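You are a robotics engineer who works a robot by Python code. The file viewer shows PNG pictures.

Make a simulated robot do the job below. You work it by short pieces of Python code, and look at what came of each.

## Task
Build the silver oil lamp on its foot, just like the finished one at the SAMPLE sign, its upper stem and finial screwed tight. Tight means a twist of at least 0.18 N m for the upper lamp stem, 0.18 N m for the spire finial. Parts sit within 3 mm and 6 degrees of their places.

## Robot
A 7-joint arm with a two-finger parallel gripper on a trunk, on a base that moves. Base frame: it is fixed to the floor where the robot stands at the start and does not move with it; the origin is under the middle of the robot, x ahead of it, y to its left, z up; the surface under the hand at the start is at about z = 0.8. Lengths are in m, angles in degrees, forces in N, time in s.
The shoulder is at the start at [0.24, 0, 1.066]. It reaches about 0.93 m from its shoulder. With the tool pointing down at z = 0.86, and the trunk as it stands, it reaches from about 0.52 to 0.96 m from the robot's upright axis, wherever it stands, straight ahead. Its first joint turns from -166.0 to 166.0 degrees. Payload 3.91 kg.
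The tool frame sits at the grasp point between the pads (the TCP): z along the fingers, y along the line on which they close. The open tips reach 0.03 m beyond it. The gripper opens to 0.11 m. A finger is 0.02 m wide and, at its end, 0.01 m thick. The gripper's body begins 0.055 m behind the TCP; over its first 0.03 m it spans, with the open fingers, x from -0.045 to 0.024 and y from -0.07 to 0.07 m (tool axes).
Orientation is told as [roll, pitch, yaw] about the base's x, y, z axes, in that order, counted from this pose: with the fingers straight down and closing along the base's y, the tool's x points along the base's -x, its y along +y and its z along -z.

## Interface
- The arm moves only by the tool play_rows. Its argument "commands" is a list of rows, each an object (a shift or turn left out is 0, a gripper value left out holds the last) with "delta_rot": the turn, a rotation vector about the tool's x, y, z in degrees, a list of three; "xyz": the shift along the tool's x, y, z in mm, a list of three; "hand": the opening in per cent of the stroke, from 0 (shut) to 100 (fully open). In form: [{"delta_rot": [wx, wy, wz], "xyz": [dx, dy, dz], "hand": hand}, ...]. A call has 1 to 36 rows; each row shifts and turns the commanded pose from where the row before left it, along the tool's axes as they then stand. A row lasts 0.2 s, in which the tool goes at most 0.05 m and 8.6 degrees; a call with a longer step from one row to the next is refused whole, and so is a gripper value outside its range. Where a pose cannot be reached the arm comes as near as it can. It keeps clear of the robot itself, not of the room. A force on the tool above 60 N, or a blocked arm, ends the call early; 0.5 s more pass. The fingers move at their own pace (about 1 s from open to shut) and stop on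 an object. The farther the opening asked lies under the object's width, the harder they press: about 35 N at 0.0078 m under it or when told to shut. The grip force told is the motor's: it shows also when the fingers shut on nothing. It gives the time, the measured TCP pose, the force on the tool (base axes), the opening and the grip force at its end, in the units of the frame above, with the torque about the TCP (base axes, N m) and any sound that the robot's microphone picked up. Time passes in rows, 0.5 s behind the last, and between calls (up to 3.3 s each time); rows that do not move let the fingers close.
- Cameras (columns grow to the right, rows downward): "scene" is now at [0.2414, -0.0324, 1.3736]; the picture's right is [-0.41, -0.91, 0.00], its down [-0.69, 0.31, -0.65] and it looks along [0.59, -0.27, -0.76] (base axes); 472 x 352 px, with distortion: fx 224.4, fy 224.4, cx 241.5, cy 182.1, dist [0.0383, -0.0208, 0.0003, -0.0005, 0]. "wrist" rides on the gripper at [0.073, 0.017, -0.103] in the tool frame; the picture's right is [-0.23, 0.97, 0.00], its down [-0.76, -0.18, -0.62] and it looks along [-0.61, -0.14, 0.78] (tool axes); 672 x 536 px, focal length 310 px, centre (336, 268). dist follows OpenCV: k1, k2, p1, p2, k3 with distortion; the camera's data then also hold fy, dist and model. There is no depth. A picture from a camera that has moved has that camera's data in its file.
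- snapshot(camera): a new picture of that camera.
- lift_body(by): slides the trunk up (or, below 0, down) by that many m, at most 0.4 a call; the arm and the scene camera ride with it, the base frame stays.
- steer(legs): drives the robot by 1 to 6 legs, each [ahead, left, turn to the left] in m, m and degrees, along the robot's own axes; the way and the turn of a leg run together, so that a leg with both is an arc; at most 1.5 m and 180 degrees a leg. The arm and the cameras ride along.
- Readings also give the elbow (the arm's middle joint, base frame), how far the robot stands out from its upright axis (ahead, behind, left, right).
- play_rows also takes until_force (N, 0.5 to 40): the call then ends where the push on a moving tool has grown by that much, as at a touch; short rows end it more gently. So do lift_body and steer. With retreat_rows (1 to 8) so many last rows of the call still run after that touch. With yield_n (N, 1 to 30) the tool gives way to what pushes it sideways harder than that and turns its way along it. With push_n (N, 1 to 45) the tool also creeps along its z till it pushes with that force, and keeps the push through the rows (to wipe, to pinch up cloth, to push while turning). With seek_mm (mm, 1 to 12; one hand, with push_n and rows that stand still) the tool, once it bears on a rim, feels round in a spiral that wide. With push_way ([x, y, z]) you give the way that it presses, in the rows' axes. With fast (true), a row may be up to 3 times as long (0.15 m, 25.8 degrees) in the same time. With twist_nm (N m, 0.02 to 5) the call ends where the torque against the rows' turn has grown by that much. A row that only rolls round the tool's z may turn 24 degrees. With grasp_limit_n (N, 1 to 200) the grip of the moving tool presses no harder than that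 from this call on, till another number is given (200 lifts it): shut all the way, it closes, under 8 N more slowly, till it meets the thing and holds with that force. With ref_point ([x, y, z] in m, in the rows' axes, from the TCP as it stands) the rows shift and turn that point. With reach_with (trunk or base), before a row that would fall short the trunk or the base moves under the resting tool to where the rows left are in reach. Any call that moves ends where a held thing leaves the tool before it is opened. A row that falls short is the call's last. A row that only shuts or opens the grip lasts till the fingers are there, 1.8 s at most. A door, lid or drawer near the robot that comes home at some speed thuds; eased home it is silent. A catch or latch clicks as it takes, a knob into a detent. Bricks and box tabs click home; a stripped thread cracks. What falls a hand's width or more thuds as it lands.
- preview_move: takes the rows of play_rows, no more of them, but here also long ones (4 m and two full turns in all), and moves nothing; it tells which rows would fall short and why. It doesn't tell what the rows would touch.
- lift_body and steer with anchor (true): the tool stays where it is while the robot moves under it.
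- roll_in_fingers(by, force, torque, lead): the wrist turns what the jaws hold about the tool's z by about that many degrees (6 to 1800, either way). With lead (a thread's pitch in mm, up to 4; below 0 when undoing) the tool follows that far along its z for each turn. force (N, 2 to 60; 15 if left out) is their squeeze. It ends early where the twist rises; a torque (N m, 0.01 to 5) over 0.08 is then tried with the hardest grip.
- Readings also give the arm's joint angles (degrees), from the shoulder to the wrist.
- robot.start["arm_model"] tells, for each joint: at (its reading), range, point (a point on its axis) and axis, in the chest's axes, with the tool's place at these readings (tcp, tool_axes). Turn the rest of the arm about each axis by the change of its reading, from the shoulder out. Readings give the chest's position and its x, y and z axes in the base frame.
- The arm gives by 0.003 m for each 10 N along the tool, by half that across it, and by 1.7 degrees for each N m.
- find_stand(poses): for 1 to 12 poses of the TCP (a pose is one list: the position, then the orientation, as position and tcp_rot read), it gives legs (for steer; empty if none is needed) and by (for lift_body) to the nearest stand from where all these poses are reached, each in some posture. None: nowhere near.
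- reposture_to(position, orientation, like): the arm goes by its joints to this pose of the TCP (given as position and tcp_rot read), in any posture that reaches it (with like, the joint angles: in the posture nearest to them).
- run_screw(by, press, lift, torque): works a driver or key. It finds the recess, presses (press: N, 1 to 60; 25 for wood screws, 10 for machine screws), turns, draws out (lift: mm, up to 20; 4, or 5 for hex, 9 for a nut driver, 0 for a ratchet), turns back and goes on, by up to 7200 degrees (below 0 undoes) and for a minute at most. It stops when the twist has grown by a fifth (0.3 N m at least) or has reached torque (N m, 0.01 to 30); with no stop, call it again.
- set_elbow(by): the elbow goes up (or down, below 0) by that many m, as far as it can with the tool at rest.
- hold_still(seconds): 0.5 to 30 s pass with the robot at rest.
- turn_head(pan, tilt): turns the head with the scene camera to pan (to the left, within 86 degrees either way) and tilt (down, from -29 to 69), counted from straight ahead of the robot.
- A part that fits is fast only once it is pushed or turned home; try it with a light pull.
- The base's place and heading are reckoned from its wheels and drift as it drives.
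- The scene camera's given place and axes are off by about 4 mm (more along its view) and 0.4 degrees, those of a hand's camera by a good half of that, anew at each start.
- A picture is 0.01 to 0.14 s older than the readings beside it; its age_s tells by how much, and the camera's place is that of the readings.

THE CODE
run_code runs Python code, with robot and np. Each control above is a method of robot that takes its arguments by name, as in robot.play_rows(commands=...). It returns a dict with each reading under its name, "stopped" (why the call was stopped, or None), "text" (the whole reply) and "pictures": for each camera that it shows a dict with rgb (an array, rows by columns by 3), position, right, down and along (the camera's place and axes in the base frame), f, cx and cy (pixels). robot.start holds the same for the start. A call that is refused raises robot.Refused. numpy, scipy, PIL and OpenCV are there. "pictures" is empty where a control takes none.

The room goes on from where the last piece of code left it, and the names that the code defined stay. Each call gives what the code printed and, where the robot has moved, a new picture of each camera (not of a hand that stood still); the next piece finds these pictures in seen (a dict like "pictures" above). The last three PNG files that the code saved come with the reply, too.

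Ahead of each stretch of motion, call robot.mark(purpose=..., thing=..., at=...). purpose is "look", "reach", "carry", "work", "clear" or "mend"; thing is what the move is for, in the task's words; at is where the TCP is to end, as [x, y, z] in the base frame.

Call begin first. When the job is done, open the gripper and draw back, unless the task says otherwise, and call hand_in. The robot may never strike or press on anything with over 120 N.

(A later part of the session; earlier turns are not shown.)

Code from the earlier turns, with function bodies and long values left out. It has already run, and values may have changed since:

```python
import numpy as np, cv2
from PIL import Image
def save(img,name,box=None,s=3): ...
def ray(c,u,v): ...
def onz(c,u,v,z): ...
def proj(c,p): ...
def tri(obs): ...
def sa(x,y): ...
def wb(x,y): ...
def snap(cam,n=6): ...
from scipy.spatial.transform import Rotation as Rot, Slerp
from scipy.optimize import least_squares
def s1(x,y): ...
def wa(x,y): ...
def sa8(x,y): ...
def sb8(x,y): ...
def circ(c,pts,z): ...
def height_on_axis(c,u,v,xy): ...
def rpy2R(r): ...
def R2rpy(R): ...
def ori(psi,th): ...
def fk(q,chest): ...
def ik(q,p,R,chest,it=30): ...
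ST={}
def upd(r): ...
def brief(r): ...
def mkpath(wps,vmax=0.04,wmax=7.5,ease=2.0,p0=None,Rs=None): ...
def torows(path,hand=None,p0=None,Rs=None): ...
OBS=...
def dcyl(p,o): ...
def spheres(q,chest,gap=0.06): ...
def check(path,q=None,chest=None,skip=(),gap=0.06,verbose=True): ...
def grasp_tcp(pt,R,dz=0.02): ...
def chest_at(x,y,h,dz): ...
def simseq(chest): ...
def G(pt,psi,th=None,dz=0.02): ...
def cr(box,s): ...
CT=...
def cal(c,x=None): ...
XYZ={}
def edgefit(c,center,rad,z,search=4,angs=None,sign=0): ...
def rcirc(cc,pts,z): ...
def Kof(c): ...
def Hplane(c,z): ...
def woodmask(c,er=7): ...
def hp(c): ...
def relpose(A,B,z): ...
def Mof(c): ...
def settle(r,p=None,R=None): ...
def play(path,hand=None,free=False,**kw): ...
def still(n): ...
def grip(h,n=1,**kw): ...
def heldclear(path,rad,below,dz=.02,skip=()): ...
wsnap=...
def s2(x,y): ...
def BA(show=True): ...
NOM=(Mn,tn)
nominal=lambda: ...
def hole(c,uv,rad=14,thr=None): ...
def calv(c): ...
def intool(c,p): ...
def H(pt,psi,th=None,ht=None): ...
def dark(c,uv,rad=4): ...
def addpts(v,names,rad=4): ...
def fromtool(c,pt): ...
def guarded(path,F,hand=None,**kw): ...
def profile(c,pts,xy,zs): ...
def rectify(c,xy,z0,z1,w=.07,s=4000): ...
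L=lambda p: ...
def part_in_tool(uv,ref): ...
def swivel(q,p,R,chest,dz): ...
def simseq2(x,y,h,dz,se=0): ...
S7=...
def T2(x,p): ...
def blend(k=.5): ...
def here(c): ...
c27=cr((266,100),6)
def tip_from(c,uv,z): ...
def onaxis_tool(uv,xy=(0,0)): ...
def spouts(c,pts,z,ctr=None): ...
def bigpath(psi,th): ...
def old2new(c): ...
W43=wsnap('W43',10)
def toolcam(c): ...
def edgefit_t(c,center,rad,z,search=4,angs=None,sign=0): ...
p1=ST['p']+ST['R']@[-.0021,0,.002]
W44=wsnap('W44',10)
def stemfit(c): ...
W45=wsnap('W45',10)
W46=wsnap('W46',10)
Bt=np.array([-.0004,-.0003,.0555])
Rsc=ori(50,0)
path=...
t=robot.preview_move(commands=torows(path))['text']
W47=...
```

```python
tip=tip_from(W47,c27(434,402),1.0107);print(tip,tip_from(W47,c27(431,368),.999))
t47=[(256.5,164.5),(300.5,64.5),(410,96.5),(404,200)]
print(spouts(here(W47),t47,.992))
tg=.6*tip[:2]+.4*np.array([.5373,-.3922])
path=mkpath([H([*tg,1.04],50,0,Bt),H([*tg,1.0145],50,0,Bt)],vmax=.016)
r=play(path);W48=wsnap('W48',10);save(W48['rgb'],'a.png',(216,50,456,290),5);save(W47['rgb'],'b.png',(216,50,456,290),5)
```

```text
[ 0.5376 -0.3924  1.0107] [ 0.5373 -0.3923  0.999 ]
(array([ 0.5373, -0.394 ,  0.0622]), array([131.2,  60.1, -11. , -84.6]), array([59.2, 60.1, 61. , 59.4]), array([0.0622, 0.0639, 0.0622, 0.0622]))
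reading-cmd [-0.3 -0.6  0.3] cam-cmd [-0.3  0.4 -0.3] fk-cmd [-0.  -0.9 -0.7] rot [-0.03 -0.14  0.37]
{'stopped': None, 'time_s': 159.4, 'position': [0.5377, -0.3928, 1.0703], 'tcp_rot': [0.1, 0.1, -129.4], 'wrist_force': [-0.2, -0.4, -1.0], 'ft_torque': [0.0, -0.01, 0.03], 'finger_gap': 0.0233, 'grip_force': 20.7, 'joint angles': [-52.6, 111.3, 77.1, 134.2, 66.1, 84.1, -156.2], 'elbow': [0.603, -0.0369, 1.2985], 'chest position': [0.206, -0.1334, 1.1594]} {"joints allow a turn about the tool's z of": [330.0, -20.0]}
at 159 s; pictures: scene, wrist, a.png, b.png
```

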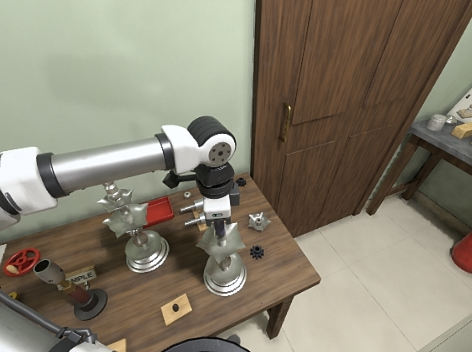

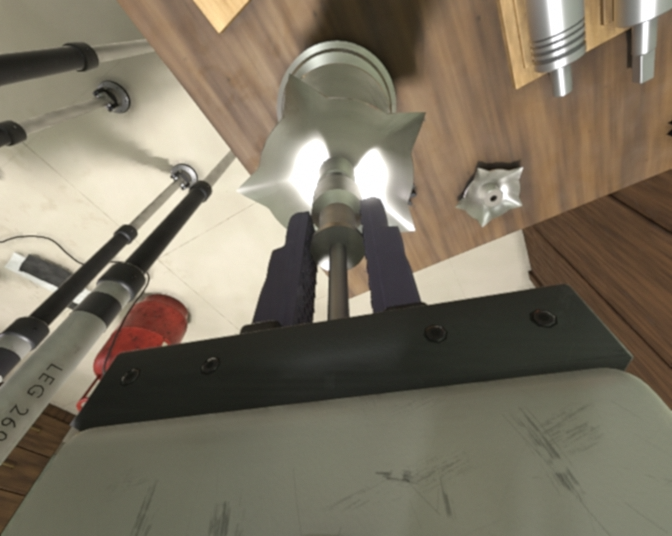

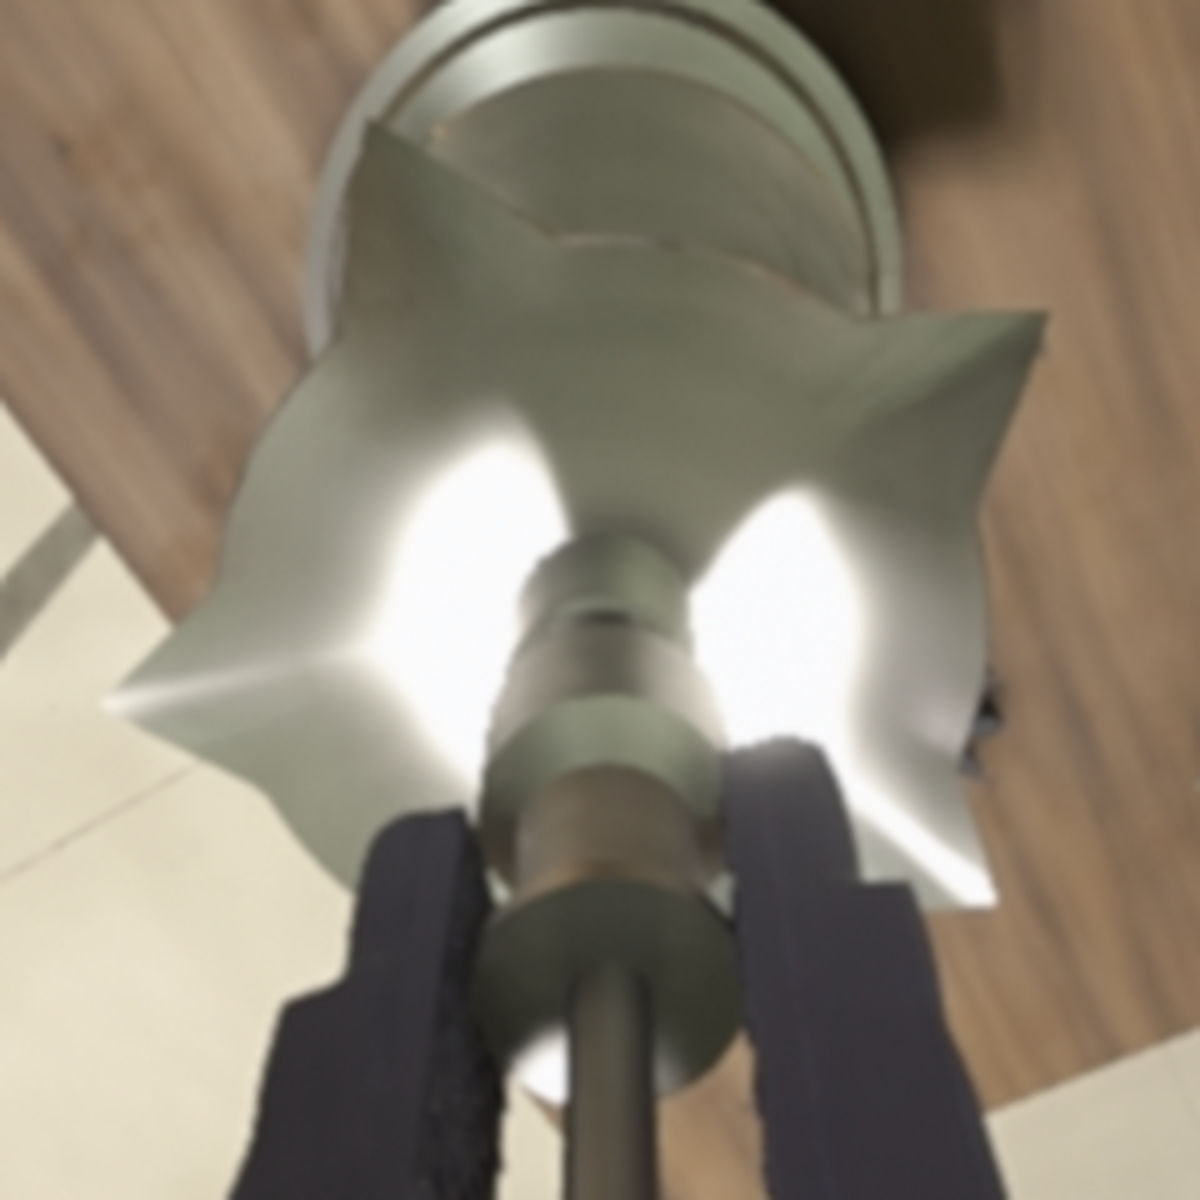

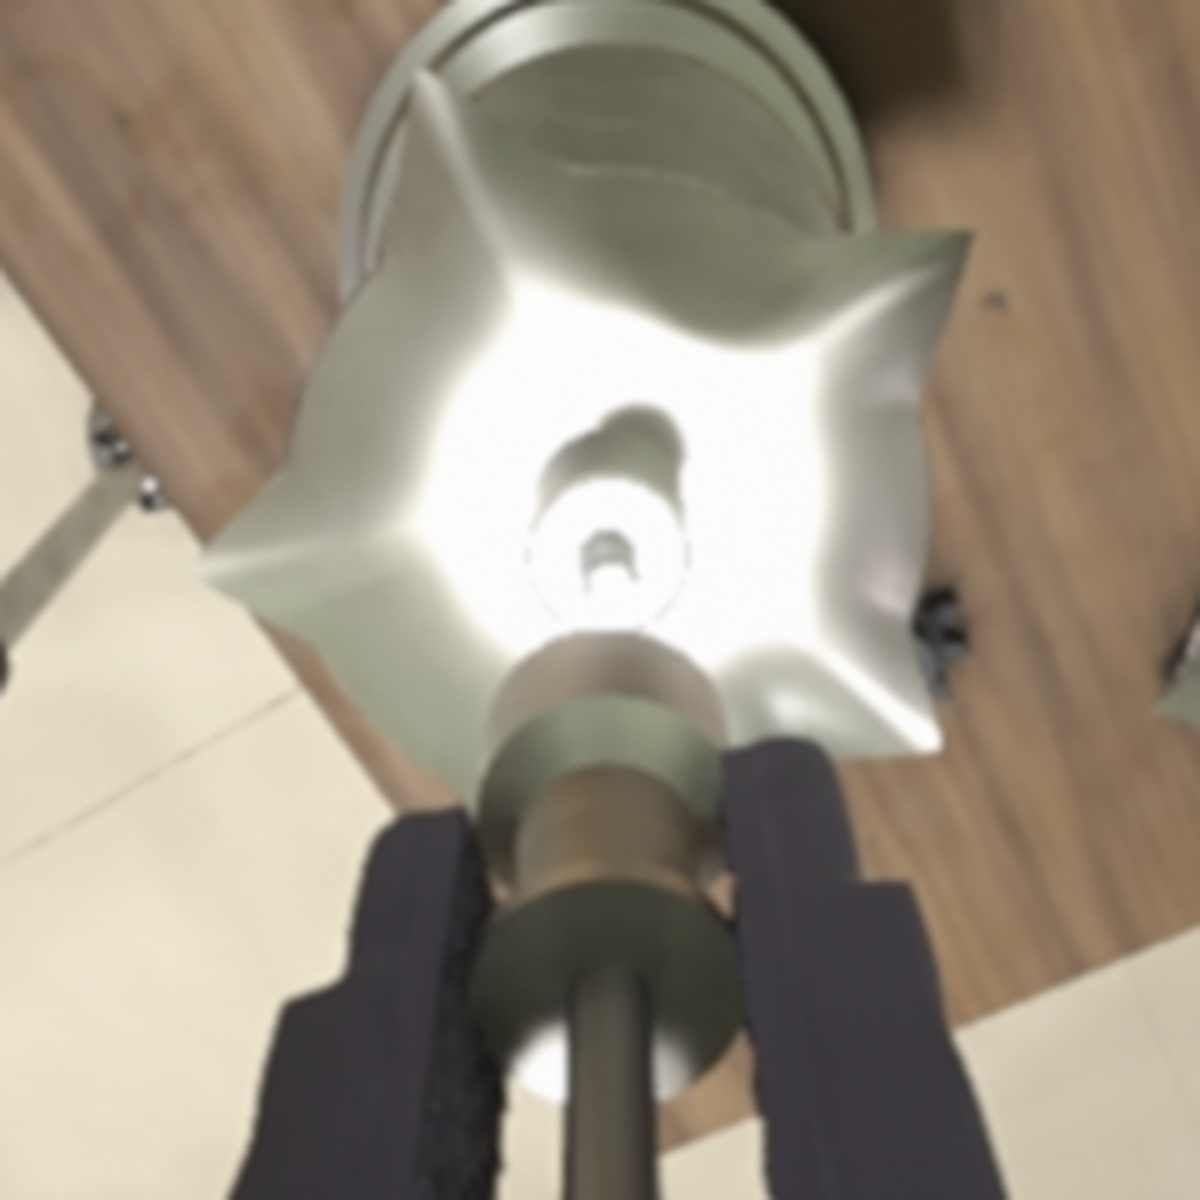

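```python
c48=cr((216,50),5)
def penta(c,pts,z,a0=(131,59,-13,-85)):
    def res(x):
        a=np.radians(np.array(a0)+x[3]);P_=np.c_[x[0]+x[2]*np.cos(a),x[1]+x[2]*np.sin(a),np.full(len(a),z)];return (proj(c,P_)-np.array(pts)).ravel()
    f=least_squares(res,[.537,-.392,.064,0],x_scale=[.001,.001,.001,1]);return f.x,np.abs(f.fun).max()
t47=[c48(*p) for p in [(194,574),(421,66),(974,232),(942,752)]];t48=[c48(*p) for p in [(100,708),(369,117),(1049,311),(998,906)]]
d47=dict(W47);d47['position']=np.array([.5374,-.392,1.1172])+W47['tR']@NOM[1]
for z in (.988,.990,.992): print(z,penta(cal(d47),t47,z),penta(here(W48),t48,z))
print('stem bottom',ST['p']+ST['Re']@Bt)
```

```text
0.988 (array([ 0.5362, -0.3934,  0.0644,  0.5878]), np.float64(0.8597388568202717)) (array([ 0.5355, -0.3932,  0.065 ,  0.6358]), np.float64(0.7990392712055723))
0.99 (array([ 0.5368, -0.393 ,  0.0638,  0.5878]), np.float64(0.8597384701458992)) (array([ 0.5362, -0.3927,  0.0643,  0.6358]), np.float64(0.7990394267168881))
0.992 (array([ 0.5373, -0.3926,  0.0633,  0.5878]), np.float64(0.8597385741479542)) (array([ 0.5369, -0.3921,  0.0636,  0.6358]), np.float64(0.7990396227829137))
stem bottom [ 0.5376 -0.3924  1.0145]
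at 159 s; pictures: none, as the robot has not moved
```

```python
tg=tg+[-.0006,.0003]
r=guarded([H([*tg,z],50,0,Bt) for z in np.arange(1.0135,.999,-.001)],3)
print('bottom',ST['p']+ST['R']@Bt)
W49=wsnap('W49',10);stemfit(W49);save(W49['rgb'],'a.png',(216,50,456,290),5)
```

```text
pose from readings [ 0.5359 -0.3923  1.0615] [ 0.5369 -0.3914  1.0616]
{'stopped': "stopped in row 11: the force on the tool changed by as much as was asked; the commanded pose now lies on the row's line, as far along as the tool got", 'time_s': 162.2, 'position': [0.5359, -0.3923, 1.0615], 'tcp_rot': [0.2, 0.1, -129.4], 'wrist_force': [0.4, 0.7, -1.0], 'ft_torque': [-0.02, 0.03, 0.02], 'finger_gap': 0.0233, 'grip_force': 20.6, 'joint angles': [-52.6, 111.0, 78.2, 134.9, 67.2, 83.3, -156.6], 'elbow': [0.6038, -0.0372, 1.2957], 'chest position': [0.2059, -0.1334, 1.1593]} {"joints allow a turn about the tool's z of": [330.0, -20.0], 'stopped in row 11': "the force on the tool changed by as much as was asked; the commanded pose now lies on the row's line, as far along as the tool got"}
bottom [ 0.5369 -0.392   1.0061]
collar [-0.1422 -0.6849 12.5012] base [-1.6586 -0.4857 14.1266]
at 162 s; pictures: scene, wrist, a.png
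```

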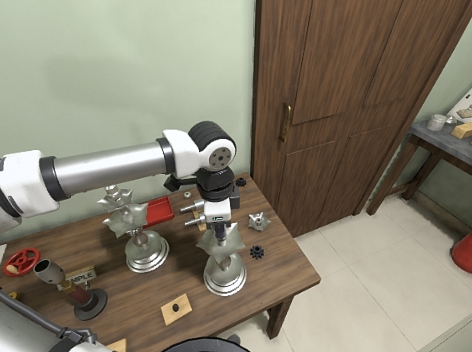

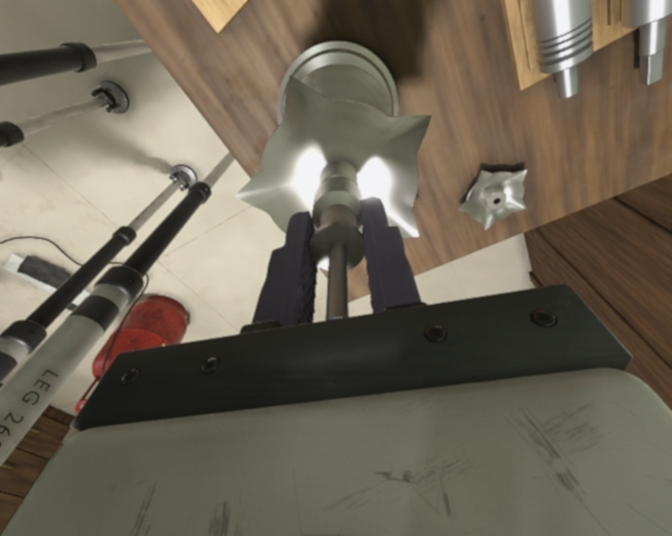

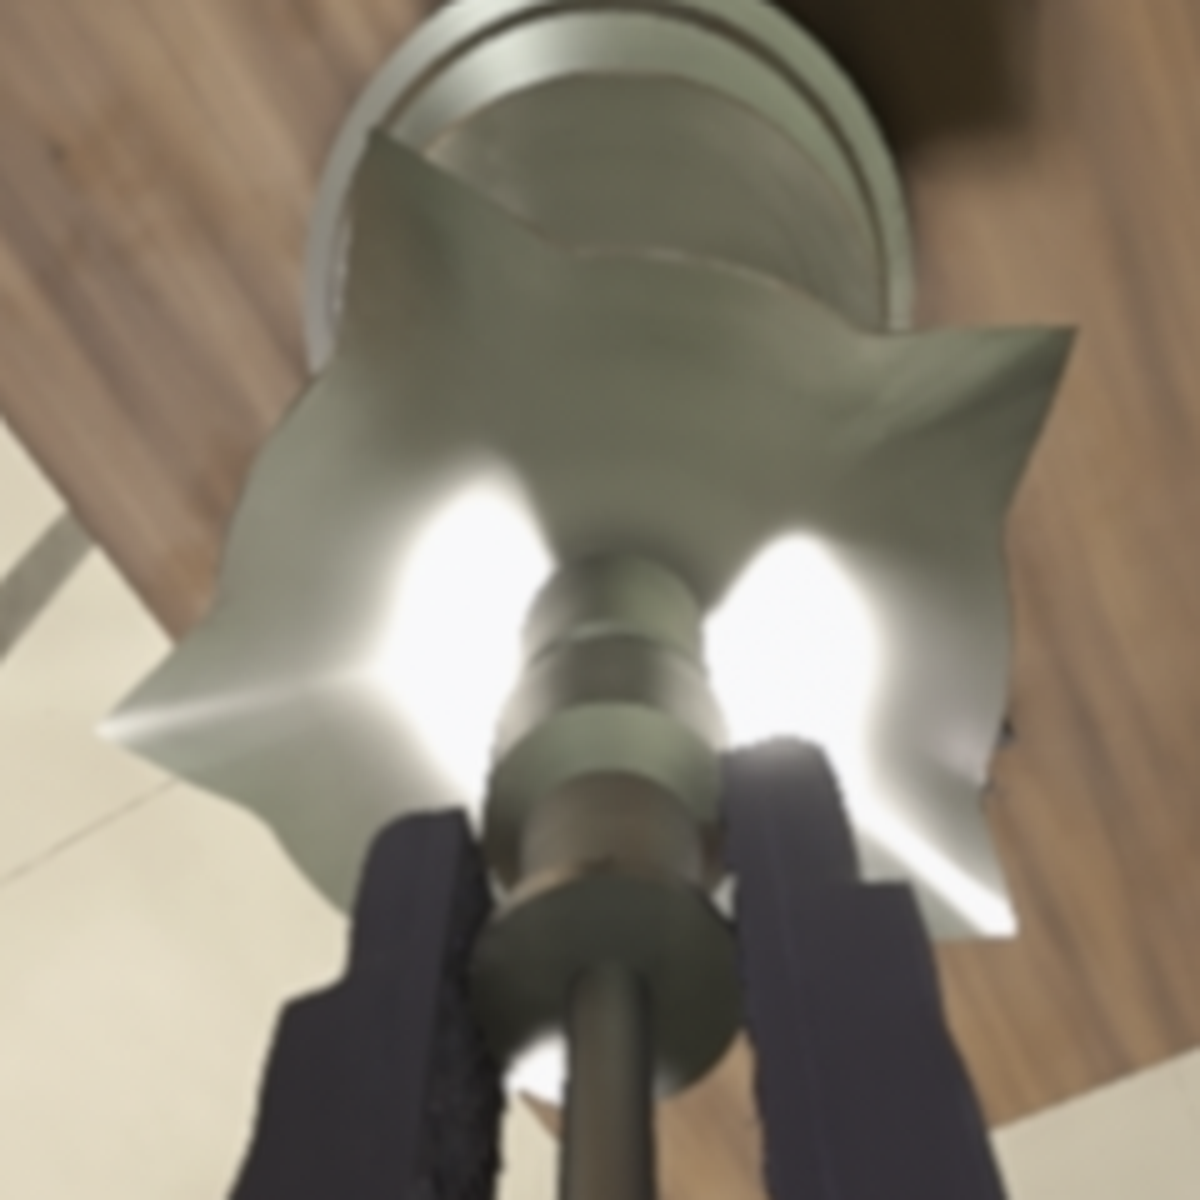

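```python
t49=[c48(*p) for p in [(93,732),(374,124),(1080,326),(1018,936)]]
pf=penta(here(W49),t49,.992);print(pf,ST['p'],ST['R'].T@(np.r_[pf[0][:2],ST['p'][2]]-ST['p'])*1e3)
print(Rot.from_matrix(ST['Re']@ST['R'].T).as_rotvec(degrees=True))
```

```text
(array([ 0.5376, -0.3925,  0.0634,  0.4492]), np.float64(0.6659929675286662)) [ 0.5374 -0.3919  1.0616] [-0.2648  0.5899  0.    ]
[ 0.0005 -0.2853  0.3482]
at 162 s; pictures: none, as the robot has not moved
```

```python
robot.mark(purpose="work",thing="upper lamp stem",at=[.537,-.3925,1.055])
rows=[{'xyz':[-.8,.2,0],'delta_rot':[0,0,6]}]+[{'delta_rot':[0,0,a]} for a in [15]+[22.5]*12+[15]]
r=robot.play_rows(commands=rows,push_n=3,twist_nm=.15);settle(r);print(r['text'])
W50=wsnap('W50',10);stemfit(W50);save(W50['rgb'],'a.png',(216,50,456,290),5)
```

```text
pose from readings [ 0.5374 -0.3932  1.0576] [ 0.5378 -0.3939  1.0572]
{'stopped': None, 'time_s': 165.9, 'position': [0.5374, -0.3932, 1.0576], 'tcp_rot': [0.2, 0.0, -76.0], 'wrist_force': [2.7, -4.7, 0.8], 'ft_torque': [-0.01, -0.02, 0.04], 'finger_gap': 0.0233, 'grip_force': 20.6, 'joint angles': [-42.8, 80.6, 66.5, 134.8, 80.0, 113.4, 140.9], 'elbow': [0.6421, -0.0832, 1.1152], 'chest position': [0.206, -0.1337, 1.1593]} {"joints allow a turn about the tool's z of": [30.0, -320.0]}
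time_s: 165.9
position: [0.5374, -0.3932, 1.0576]
tcp_rot: [0.2, 0.0, -76.0]
wrist_force: [2.7, -4.7, 0.8]
ft_torque: [-0.01, -0.02, 0.04]
finger_gap: 0.0233
grip_force: 20.6
joint angles: [-42.8, 80.6, 66.5, 134.8, 80.0, 113.4, 140.9]
elbow: [0.6421, -0.0832, 1.1152]
joints allow a turn about the tool's z of: [30.0, -320.0]
trunk travel left (down, up): [-0.675, 0.007]
robot x, y, heading: [0.076, -0.0804, -23.0]
stands out: [0.609, 0.34, 0.34, 0.34]
chest position: [0.206, -0.1337, 1.1593]
chest axes: [[0.9201, -0.3916, -0.0003], [0.3916, 0.9201, 0.0003], [0.0001, -0.0004, 1.0]]
head pan, tilt: [-24.0, 43.9]
collar [-0.2939 -0.3136 12.1422] base [-1.2534 -0.338  14.2602]
at 166 s; pictures: scene, wrist, a.png
```

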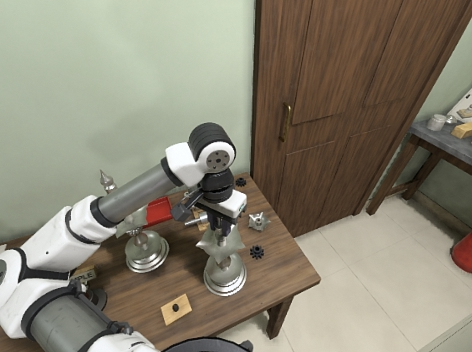

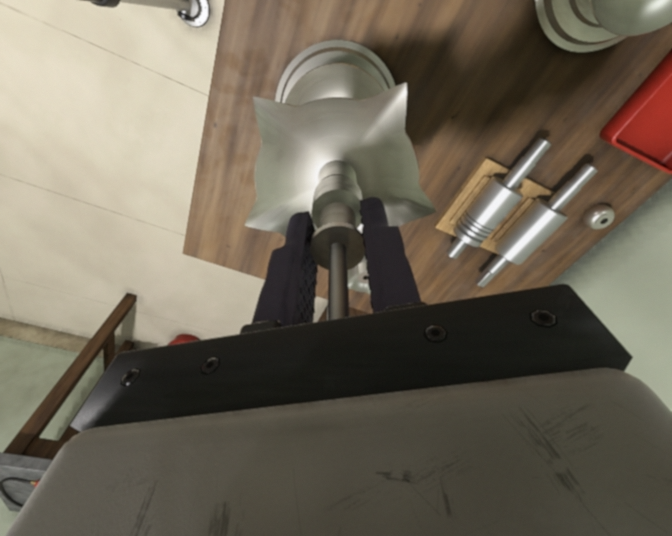

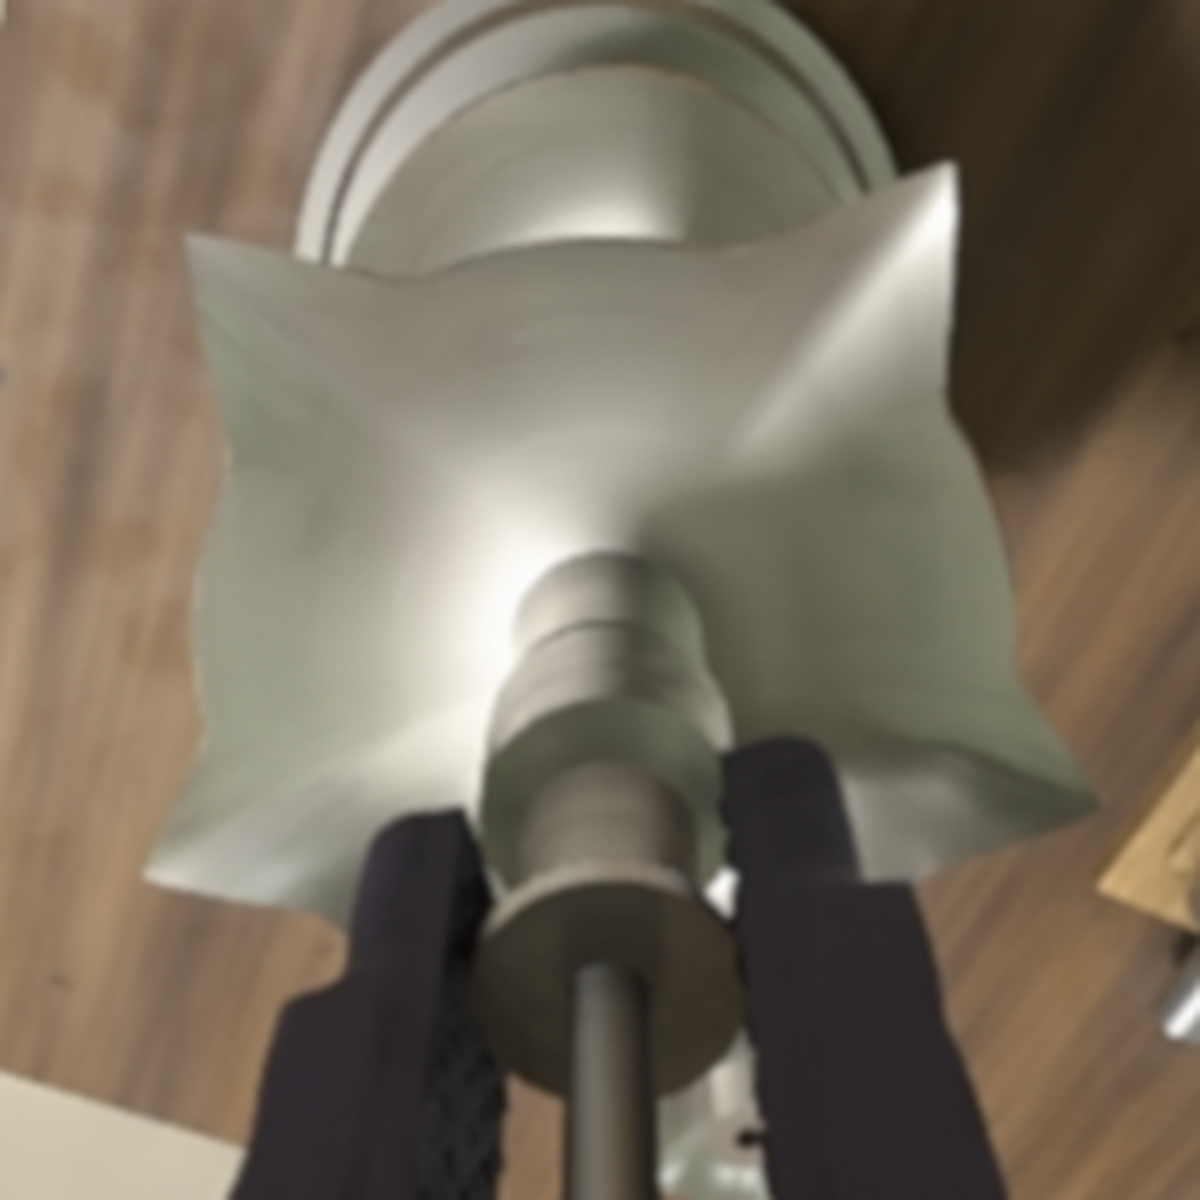

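```python
t50=[c48(*p) for p in [(142,879),(184,234),(955,157),(1102,805)]]
pf=penta(here(W50),t50,.992,(203,131,59,-13));print(pf,ST['p'],ST['R'].T@(np.r_[pf[0][:2],.992]-ST['p'])*1e3)
for c in (W47,W48,W49,W50):
    a=np.degrees(np.arctan2(c['tR'][1,0],c['tR'][0,0]));print(edgefit(c,np.array([.537,-.392,0]),.0645,.803,search=3,angs=np.arange(a-75,a+50,4))[0])
check([(ST['p'],ST['R'])],skip=('rod','bb','vaseon'))
S8=snap('scene',10)
Image.fromarray(np.hstack([cv2.resize(c['rgb'][160:340,20:270],None,fx=3,fy=3,interpolation=cv2.INTER_CUBIC) for c in (S7,S8)])).save('a.png')
print(fk(ST['q'],ST['chest'])[2],fk(ST['q'],ST['chest'])[3][3])
```

```text
(array([ 0.5372, -0.3916,  0.0634,  0.6854]), np.float64(0.8745975428434463)) [ 0.5376 -0.3935  1.0574] [ 1.8699 -0.2479 65.3787]
[ 0.5373 -0.3925  0.0653]
[ 0.5374 -0.3922  0.0653]
[ 0.5379 -0.3925  0.0653]
[ 0.5379 -0.3937  0.0662]
rows 1 ikerr 0.0000 q [-43.  81.  66. 135.  80. 113. 141.] elbow [ 0.6453 -0.0821  1.115 ] [((0.042, 'upper', 0), 'torch'), ((0.076, 'elbow', 0), 'sample'), ((0.082, 'elbow', 0), 'sample_sb'), ((0.122, 'elbow', 0), 'sample_bb')]
[[ 0.298  -0.1729  1.2593]
 [ 0.298  -0.1729  1.1593]
 [ 0.3983 -0.1369  1.1417]
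 [ 0.6454 -0.0825  1.1144]
 [ 0.6328 -0.1909  1.1654]
 [ 0.537  -0.3946  1.2618]
 [ 0.5373 -0.3944  1.1918]] [-0.0063 -0.4255 -0.9049]
at 166 s; pictures: a.png
```

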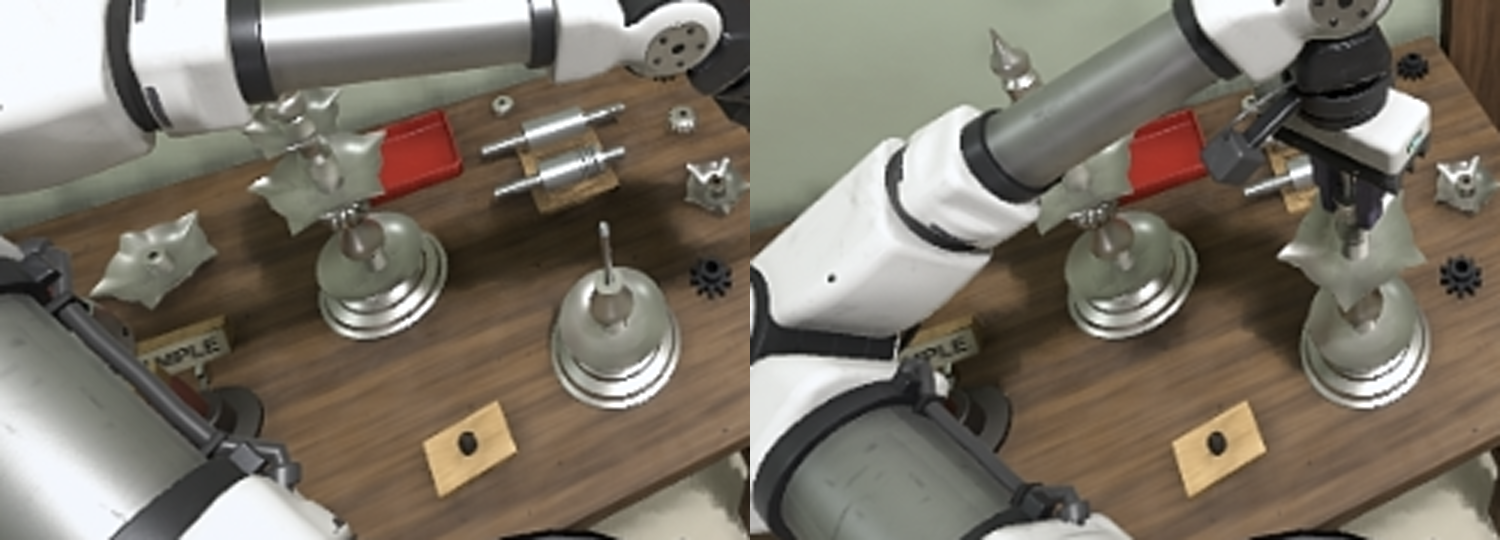

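```python
def pnp(pts,a0,r=.0635,tilt=True):
    c=cal(CT)
    def res(x):
        a=np.radians(np.array(a0)+x[3]);P_=np.c_[r*np.cos(a),r*np.sin(a),np.zeros(len(a))]
        P_=Rot.from_rotvec([x[4],x[5],0],degrees=True).apply(P_)+x[:3]/1e3;return np.r_[(proj(c,P_)-np.array(pts)).ravel(),x[4:]*(.01 if tilt else 100)]
    f=least_squares(res,[0,0,70,0,0,0]);return np.round(f.x,2),np.abs(f.fun).max()
for n,t,a0 in (('47',t47,(-81,-9,63,135)),('48',t48,(-81,-9,63,135)),('49',t49,(-81,-9,63,135)),('50',t50,(-99,-27,45,117))):
    print(n,pnp(t,a0),pnp(t,a0,tilt=False))
Image.fromarray(np.hstack([cv2.resize(c['rgb'][150:290,298:378],None,fx=6,fy=6,interpolation=cv2.INTER_CUBIC) for c in (W48,W49,W50)])).save('a.png')
save(S8['rgb'],'b.png',(190,200,260,300),10)
```

```text
47 (array([ -1.09,  -0.18, 126.42,  -0.3 ,   0.14,  -1.9 ]), np.float64(0.7641250842616927)) (array([ -1.01,  -0.13, 126.04,  -0.24,  -0.  ,  -0.  ]), np.float64(0.8752770444108506))
48 (array([-0.64, -1.  , 77.8 , -0.24,  0.71, -1.54]), np.float64(0.4873304030362533)) (array([-0.55, -1.02, 77.61, -0.28,  0.  , -0.  ]), np.float64(0.8340309647045956))
49 (array([-0.67,  0.31, 69.96, -0.07,  0.74, -1.39]), np.float64(0.4053084633810613)) (array([-0.58,  0.29, 69.81, -0.13,  0.  , -0.  ]), np.float64(0.7497317844332088))
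50 (array([ 1.81, -0.13, 65.5 , -0.58,  1.15,  0.67]), np.float64(0.6188387092830396)) (array([ 1.82, -0.29, 65.52, -0.8 ,  0.  ,  0.  ]), np.float64(0.9601347710122354))
at 166 s; pictures: a.png, b.png
```

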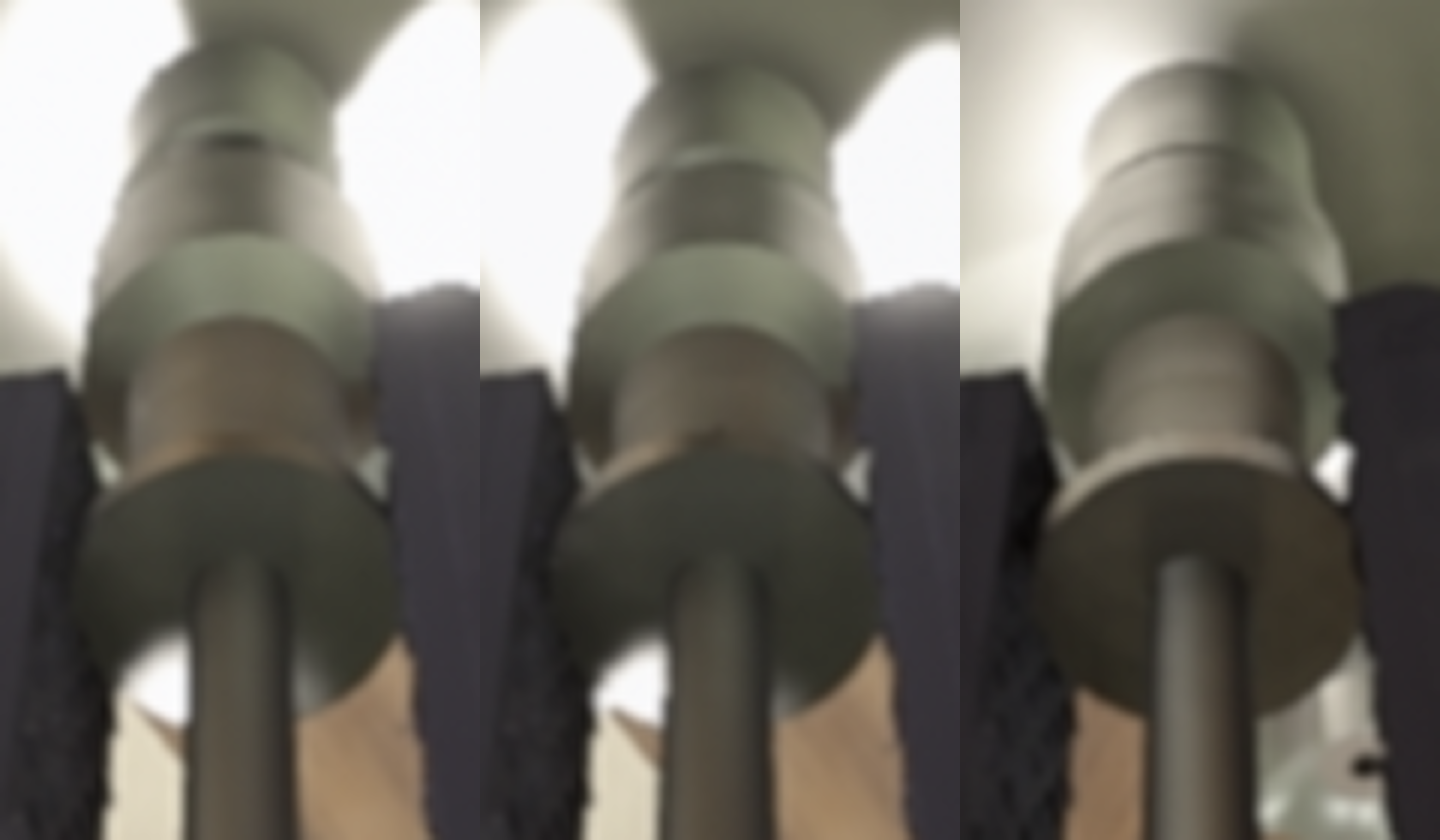

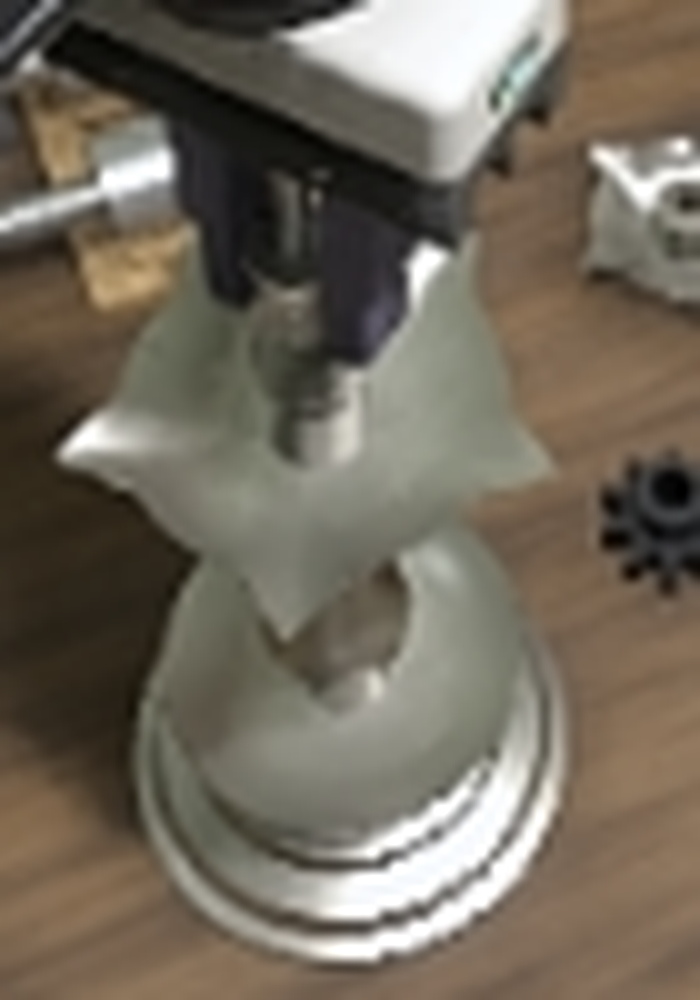

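```python
r=robot.play_rows(commands=[{'hand':29}]);settle(r)
W51=wsnap('W51',10);stemfit(W51)
Image.fromarray(np.hstack([cv2.resize(c['rgb'][150:330,298:378],None,fx=6,fy=6,interpolation=cv2.INTER_CUBIC) for c in (W50,W51)])).save('a.png')
save(W51['rgb'],'b.png',(216,50,456,290),5)
```

```text
pose from readings [ 0.5377 -0.3936  1.0575] [ 0.5374 -0.3929  1.0569]
{'stopped': None, 'time_s': 167.5, 'position': [0.5377, -0.3936, 1.0575], 'tcp_rot': [0.2, 0.0, -76.2], 'wrist_force': [0.9, -0.8, 0.0], 'ft_torque': [0.02, 0.01, -0.02], 'finger_gap': 0.032, 'grip_force': 0.2, 'joint angles': [-42.8, 80.6, 66.6, 134.7, 80.1, 113.3, 141.3], 'elbow': [0.6441, -0.0814, 1.115], 'chest position': [0.2059, -0.1334, 1.1594]} {'mean force': [0.05, 0.07, 0.34], "joints allow a turn about the tool's z of": [30.0, -320.0]}
collar [-0.2527 -0.2279 12.1836] base [-0.5089 -0.35   13.7576]
at 168 s; pictures: scene, wrist, a.png, b.png
```

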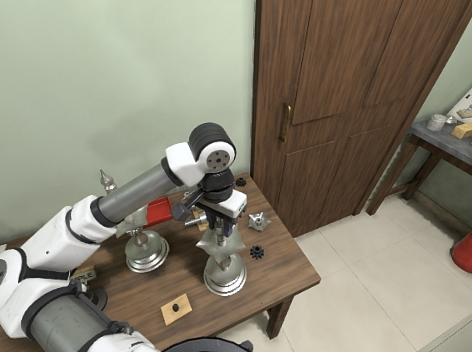

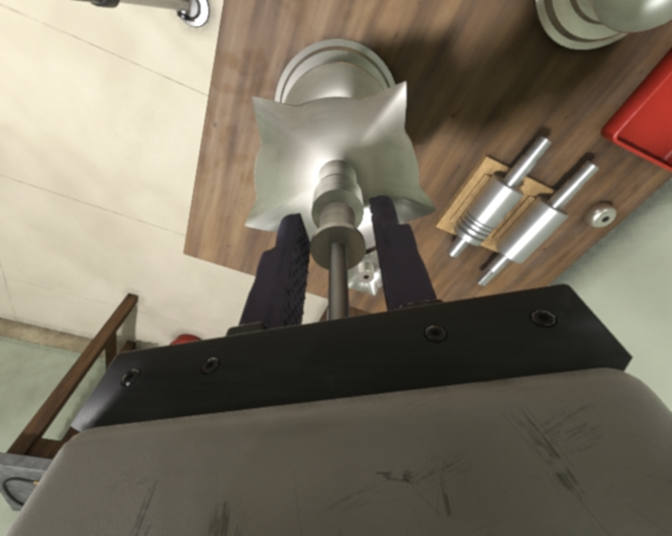

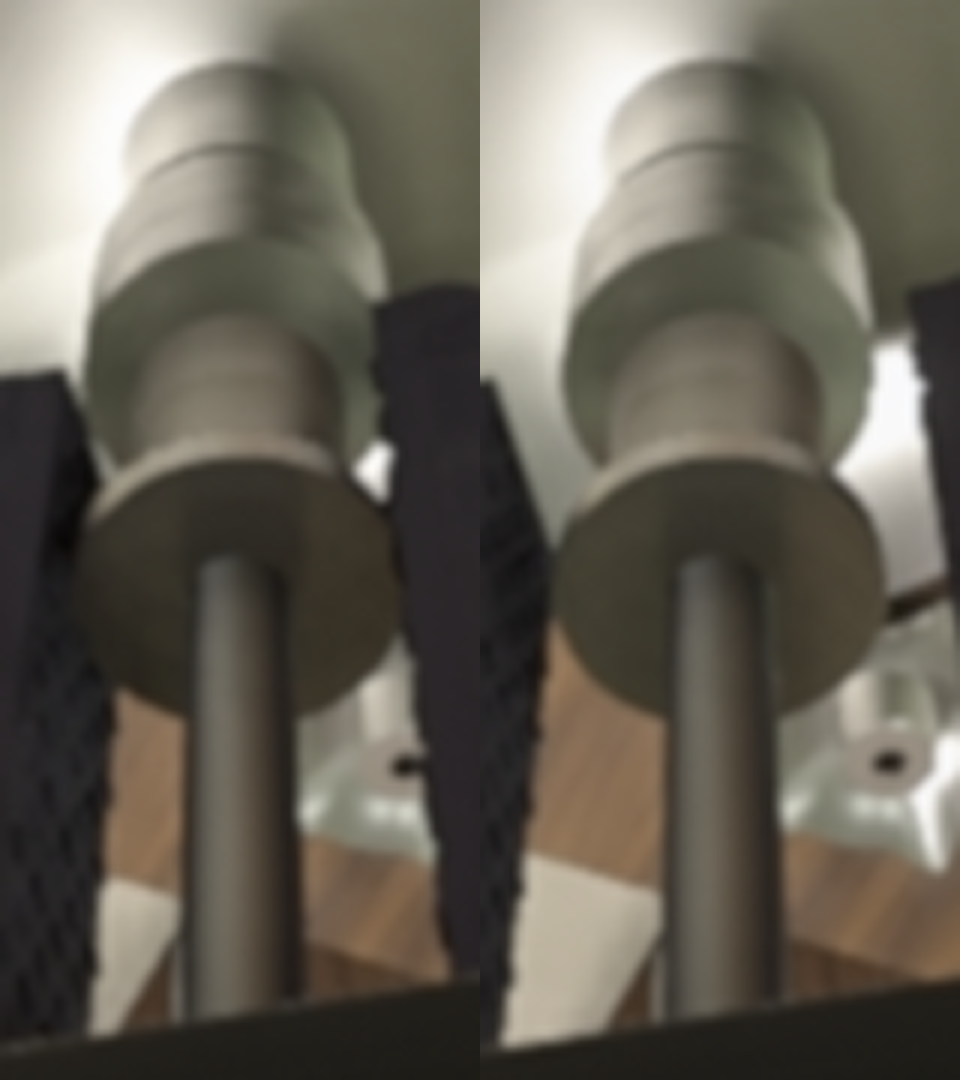

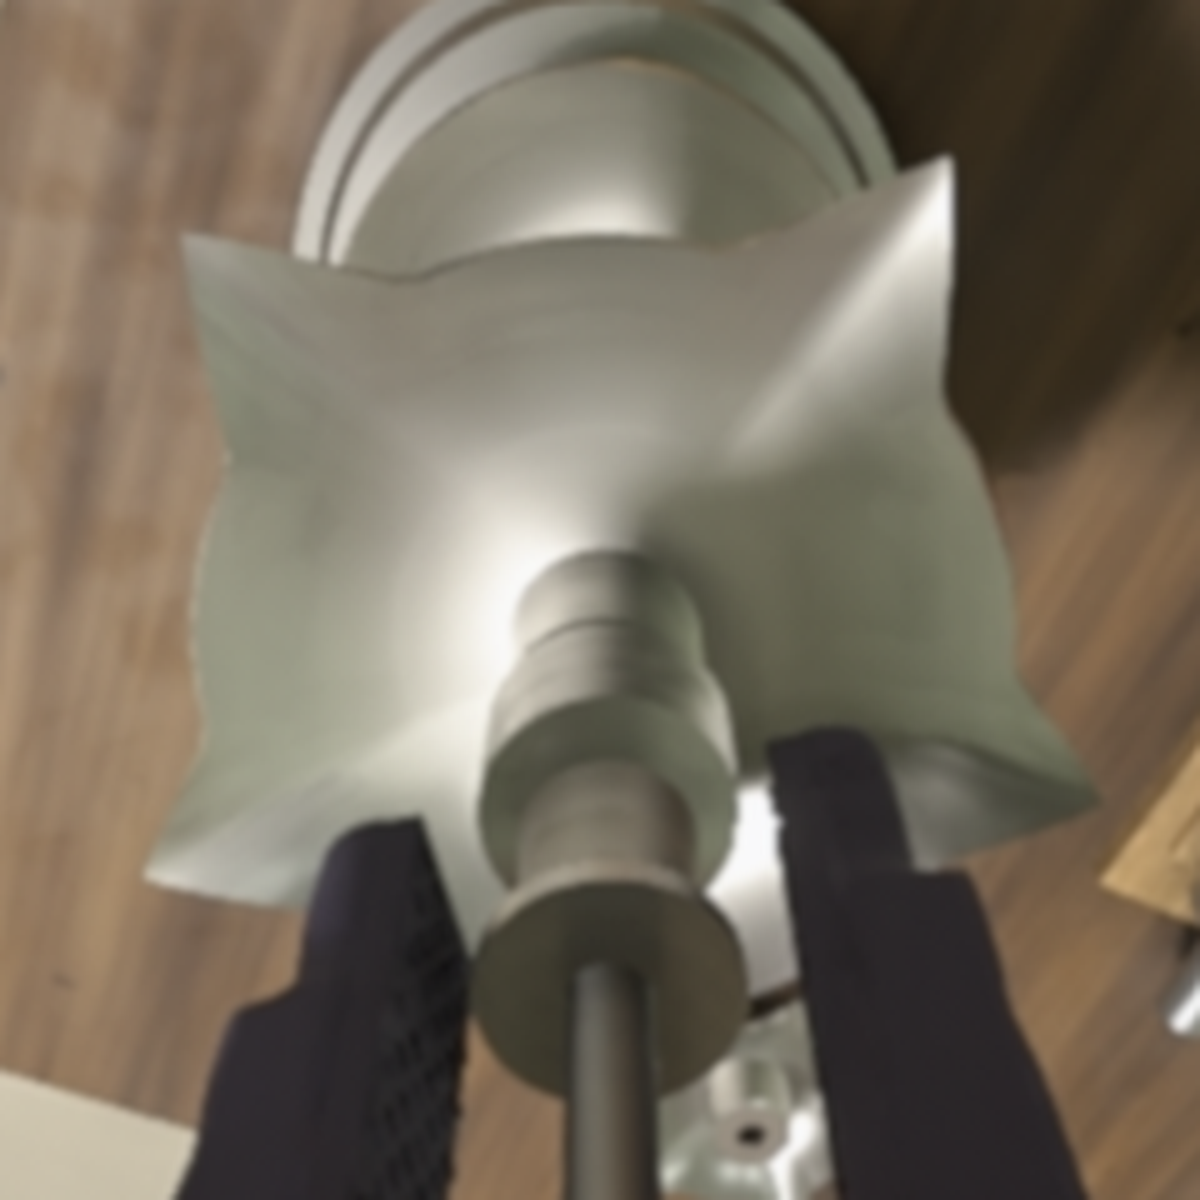

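```python
def rollrows(total):
    n=int(np.ceil((abs(total)-24)/23.5));a=(abs(total)-24)/n;s=np.sign(total)
    return [{'delta_rot':[0,0,float(s*x)]} for x in [12]+[a]*n+[12]]
def rollpath(rows):
    R=ST['R'];out=[]
    for w in rows: R=R@Rot.from_rotvec(w['delta_rot'],degrees=True).as_matrix();out.append((ST['p'].copy(),R))
    return out
rows=rollrows(-260);check(rollpath(rows),skip=('rod','bb','vaseon'))
r=robot.play_rows(commands=rows);settle(r)
W52=wsnap('W52',10);stemfit(W52);save(W52['rgb'],'a.png',(216,50,456,290),5)
check(rollpath(rollrows(240)),skip=('rod','bb','vaseon'))
```

```text
rows 13 ikerr 0.0001 q [ -48.   95.   73.  135.   75.   99. -115.] elbow [ 0.6366 -0.0515  1.1982] [((0.043, 'upper', 0), 'torch'), ((0.076, 'elbow', 0), 'sample'), ((0.083, 'elbow', 0), 'sample_sb'), ((0.123, 'elbow', 0), 'sample_bb')]
pose from readings [ 0.5362 -0.3927  1.0566] [ 0.5368 -0.393   1.0576]
{'stopped': None, 'time_s': 170.6, 'position': [0.5362, -0.3927, 1.0566], 'tcp_rot': [-0.1, 0.0, -175.7], 'wrist_force': [0.1, 0.4, -0.2], 'ft_torque': [-0.02, 0.0, 0.01], 'finger_gap': 0.032, 'grip_force': 0.1, 'joint angles': [-51.8, 108.7, 78.4, 135.0, 68.7, 84.8, -111.4], 'elbow': [0.6124, -0.0387, 1.2822], 'chest position': [0.2059, -0.1346, 1.1619]} {"joints allow a turn about the tool's z of": [290.0, -60.0]}
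collar [-0.6295 -0.4606 12.2773] base [-0.6848 -0.2532 13.5979]
rows 12 ikerr 0.0000 q [-45.  84.  68. 135.  79. 110. 121.] elbow [ 0.6441 -0.0722  1.1355] [((0.059, 'upper', 11), 'torch'), ((0.081, 'elbow', 11), 'sample'), ((0.095, 'elbow', 11), 'sample_sb'), ((0.139, 'elbow', 11), 'sample_bb')]
at 171 s; pictures: scene, wrist, a.png
```

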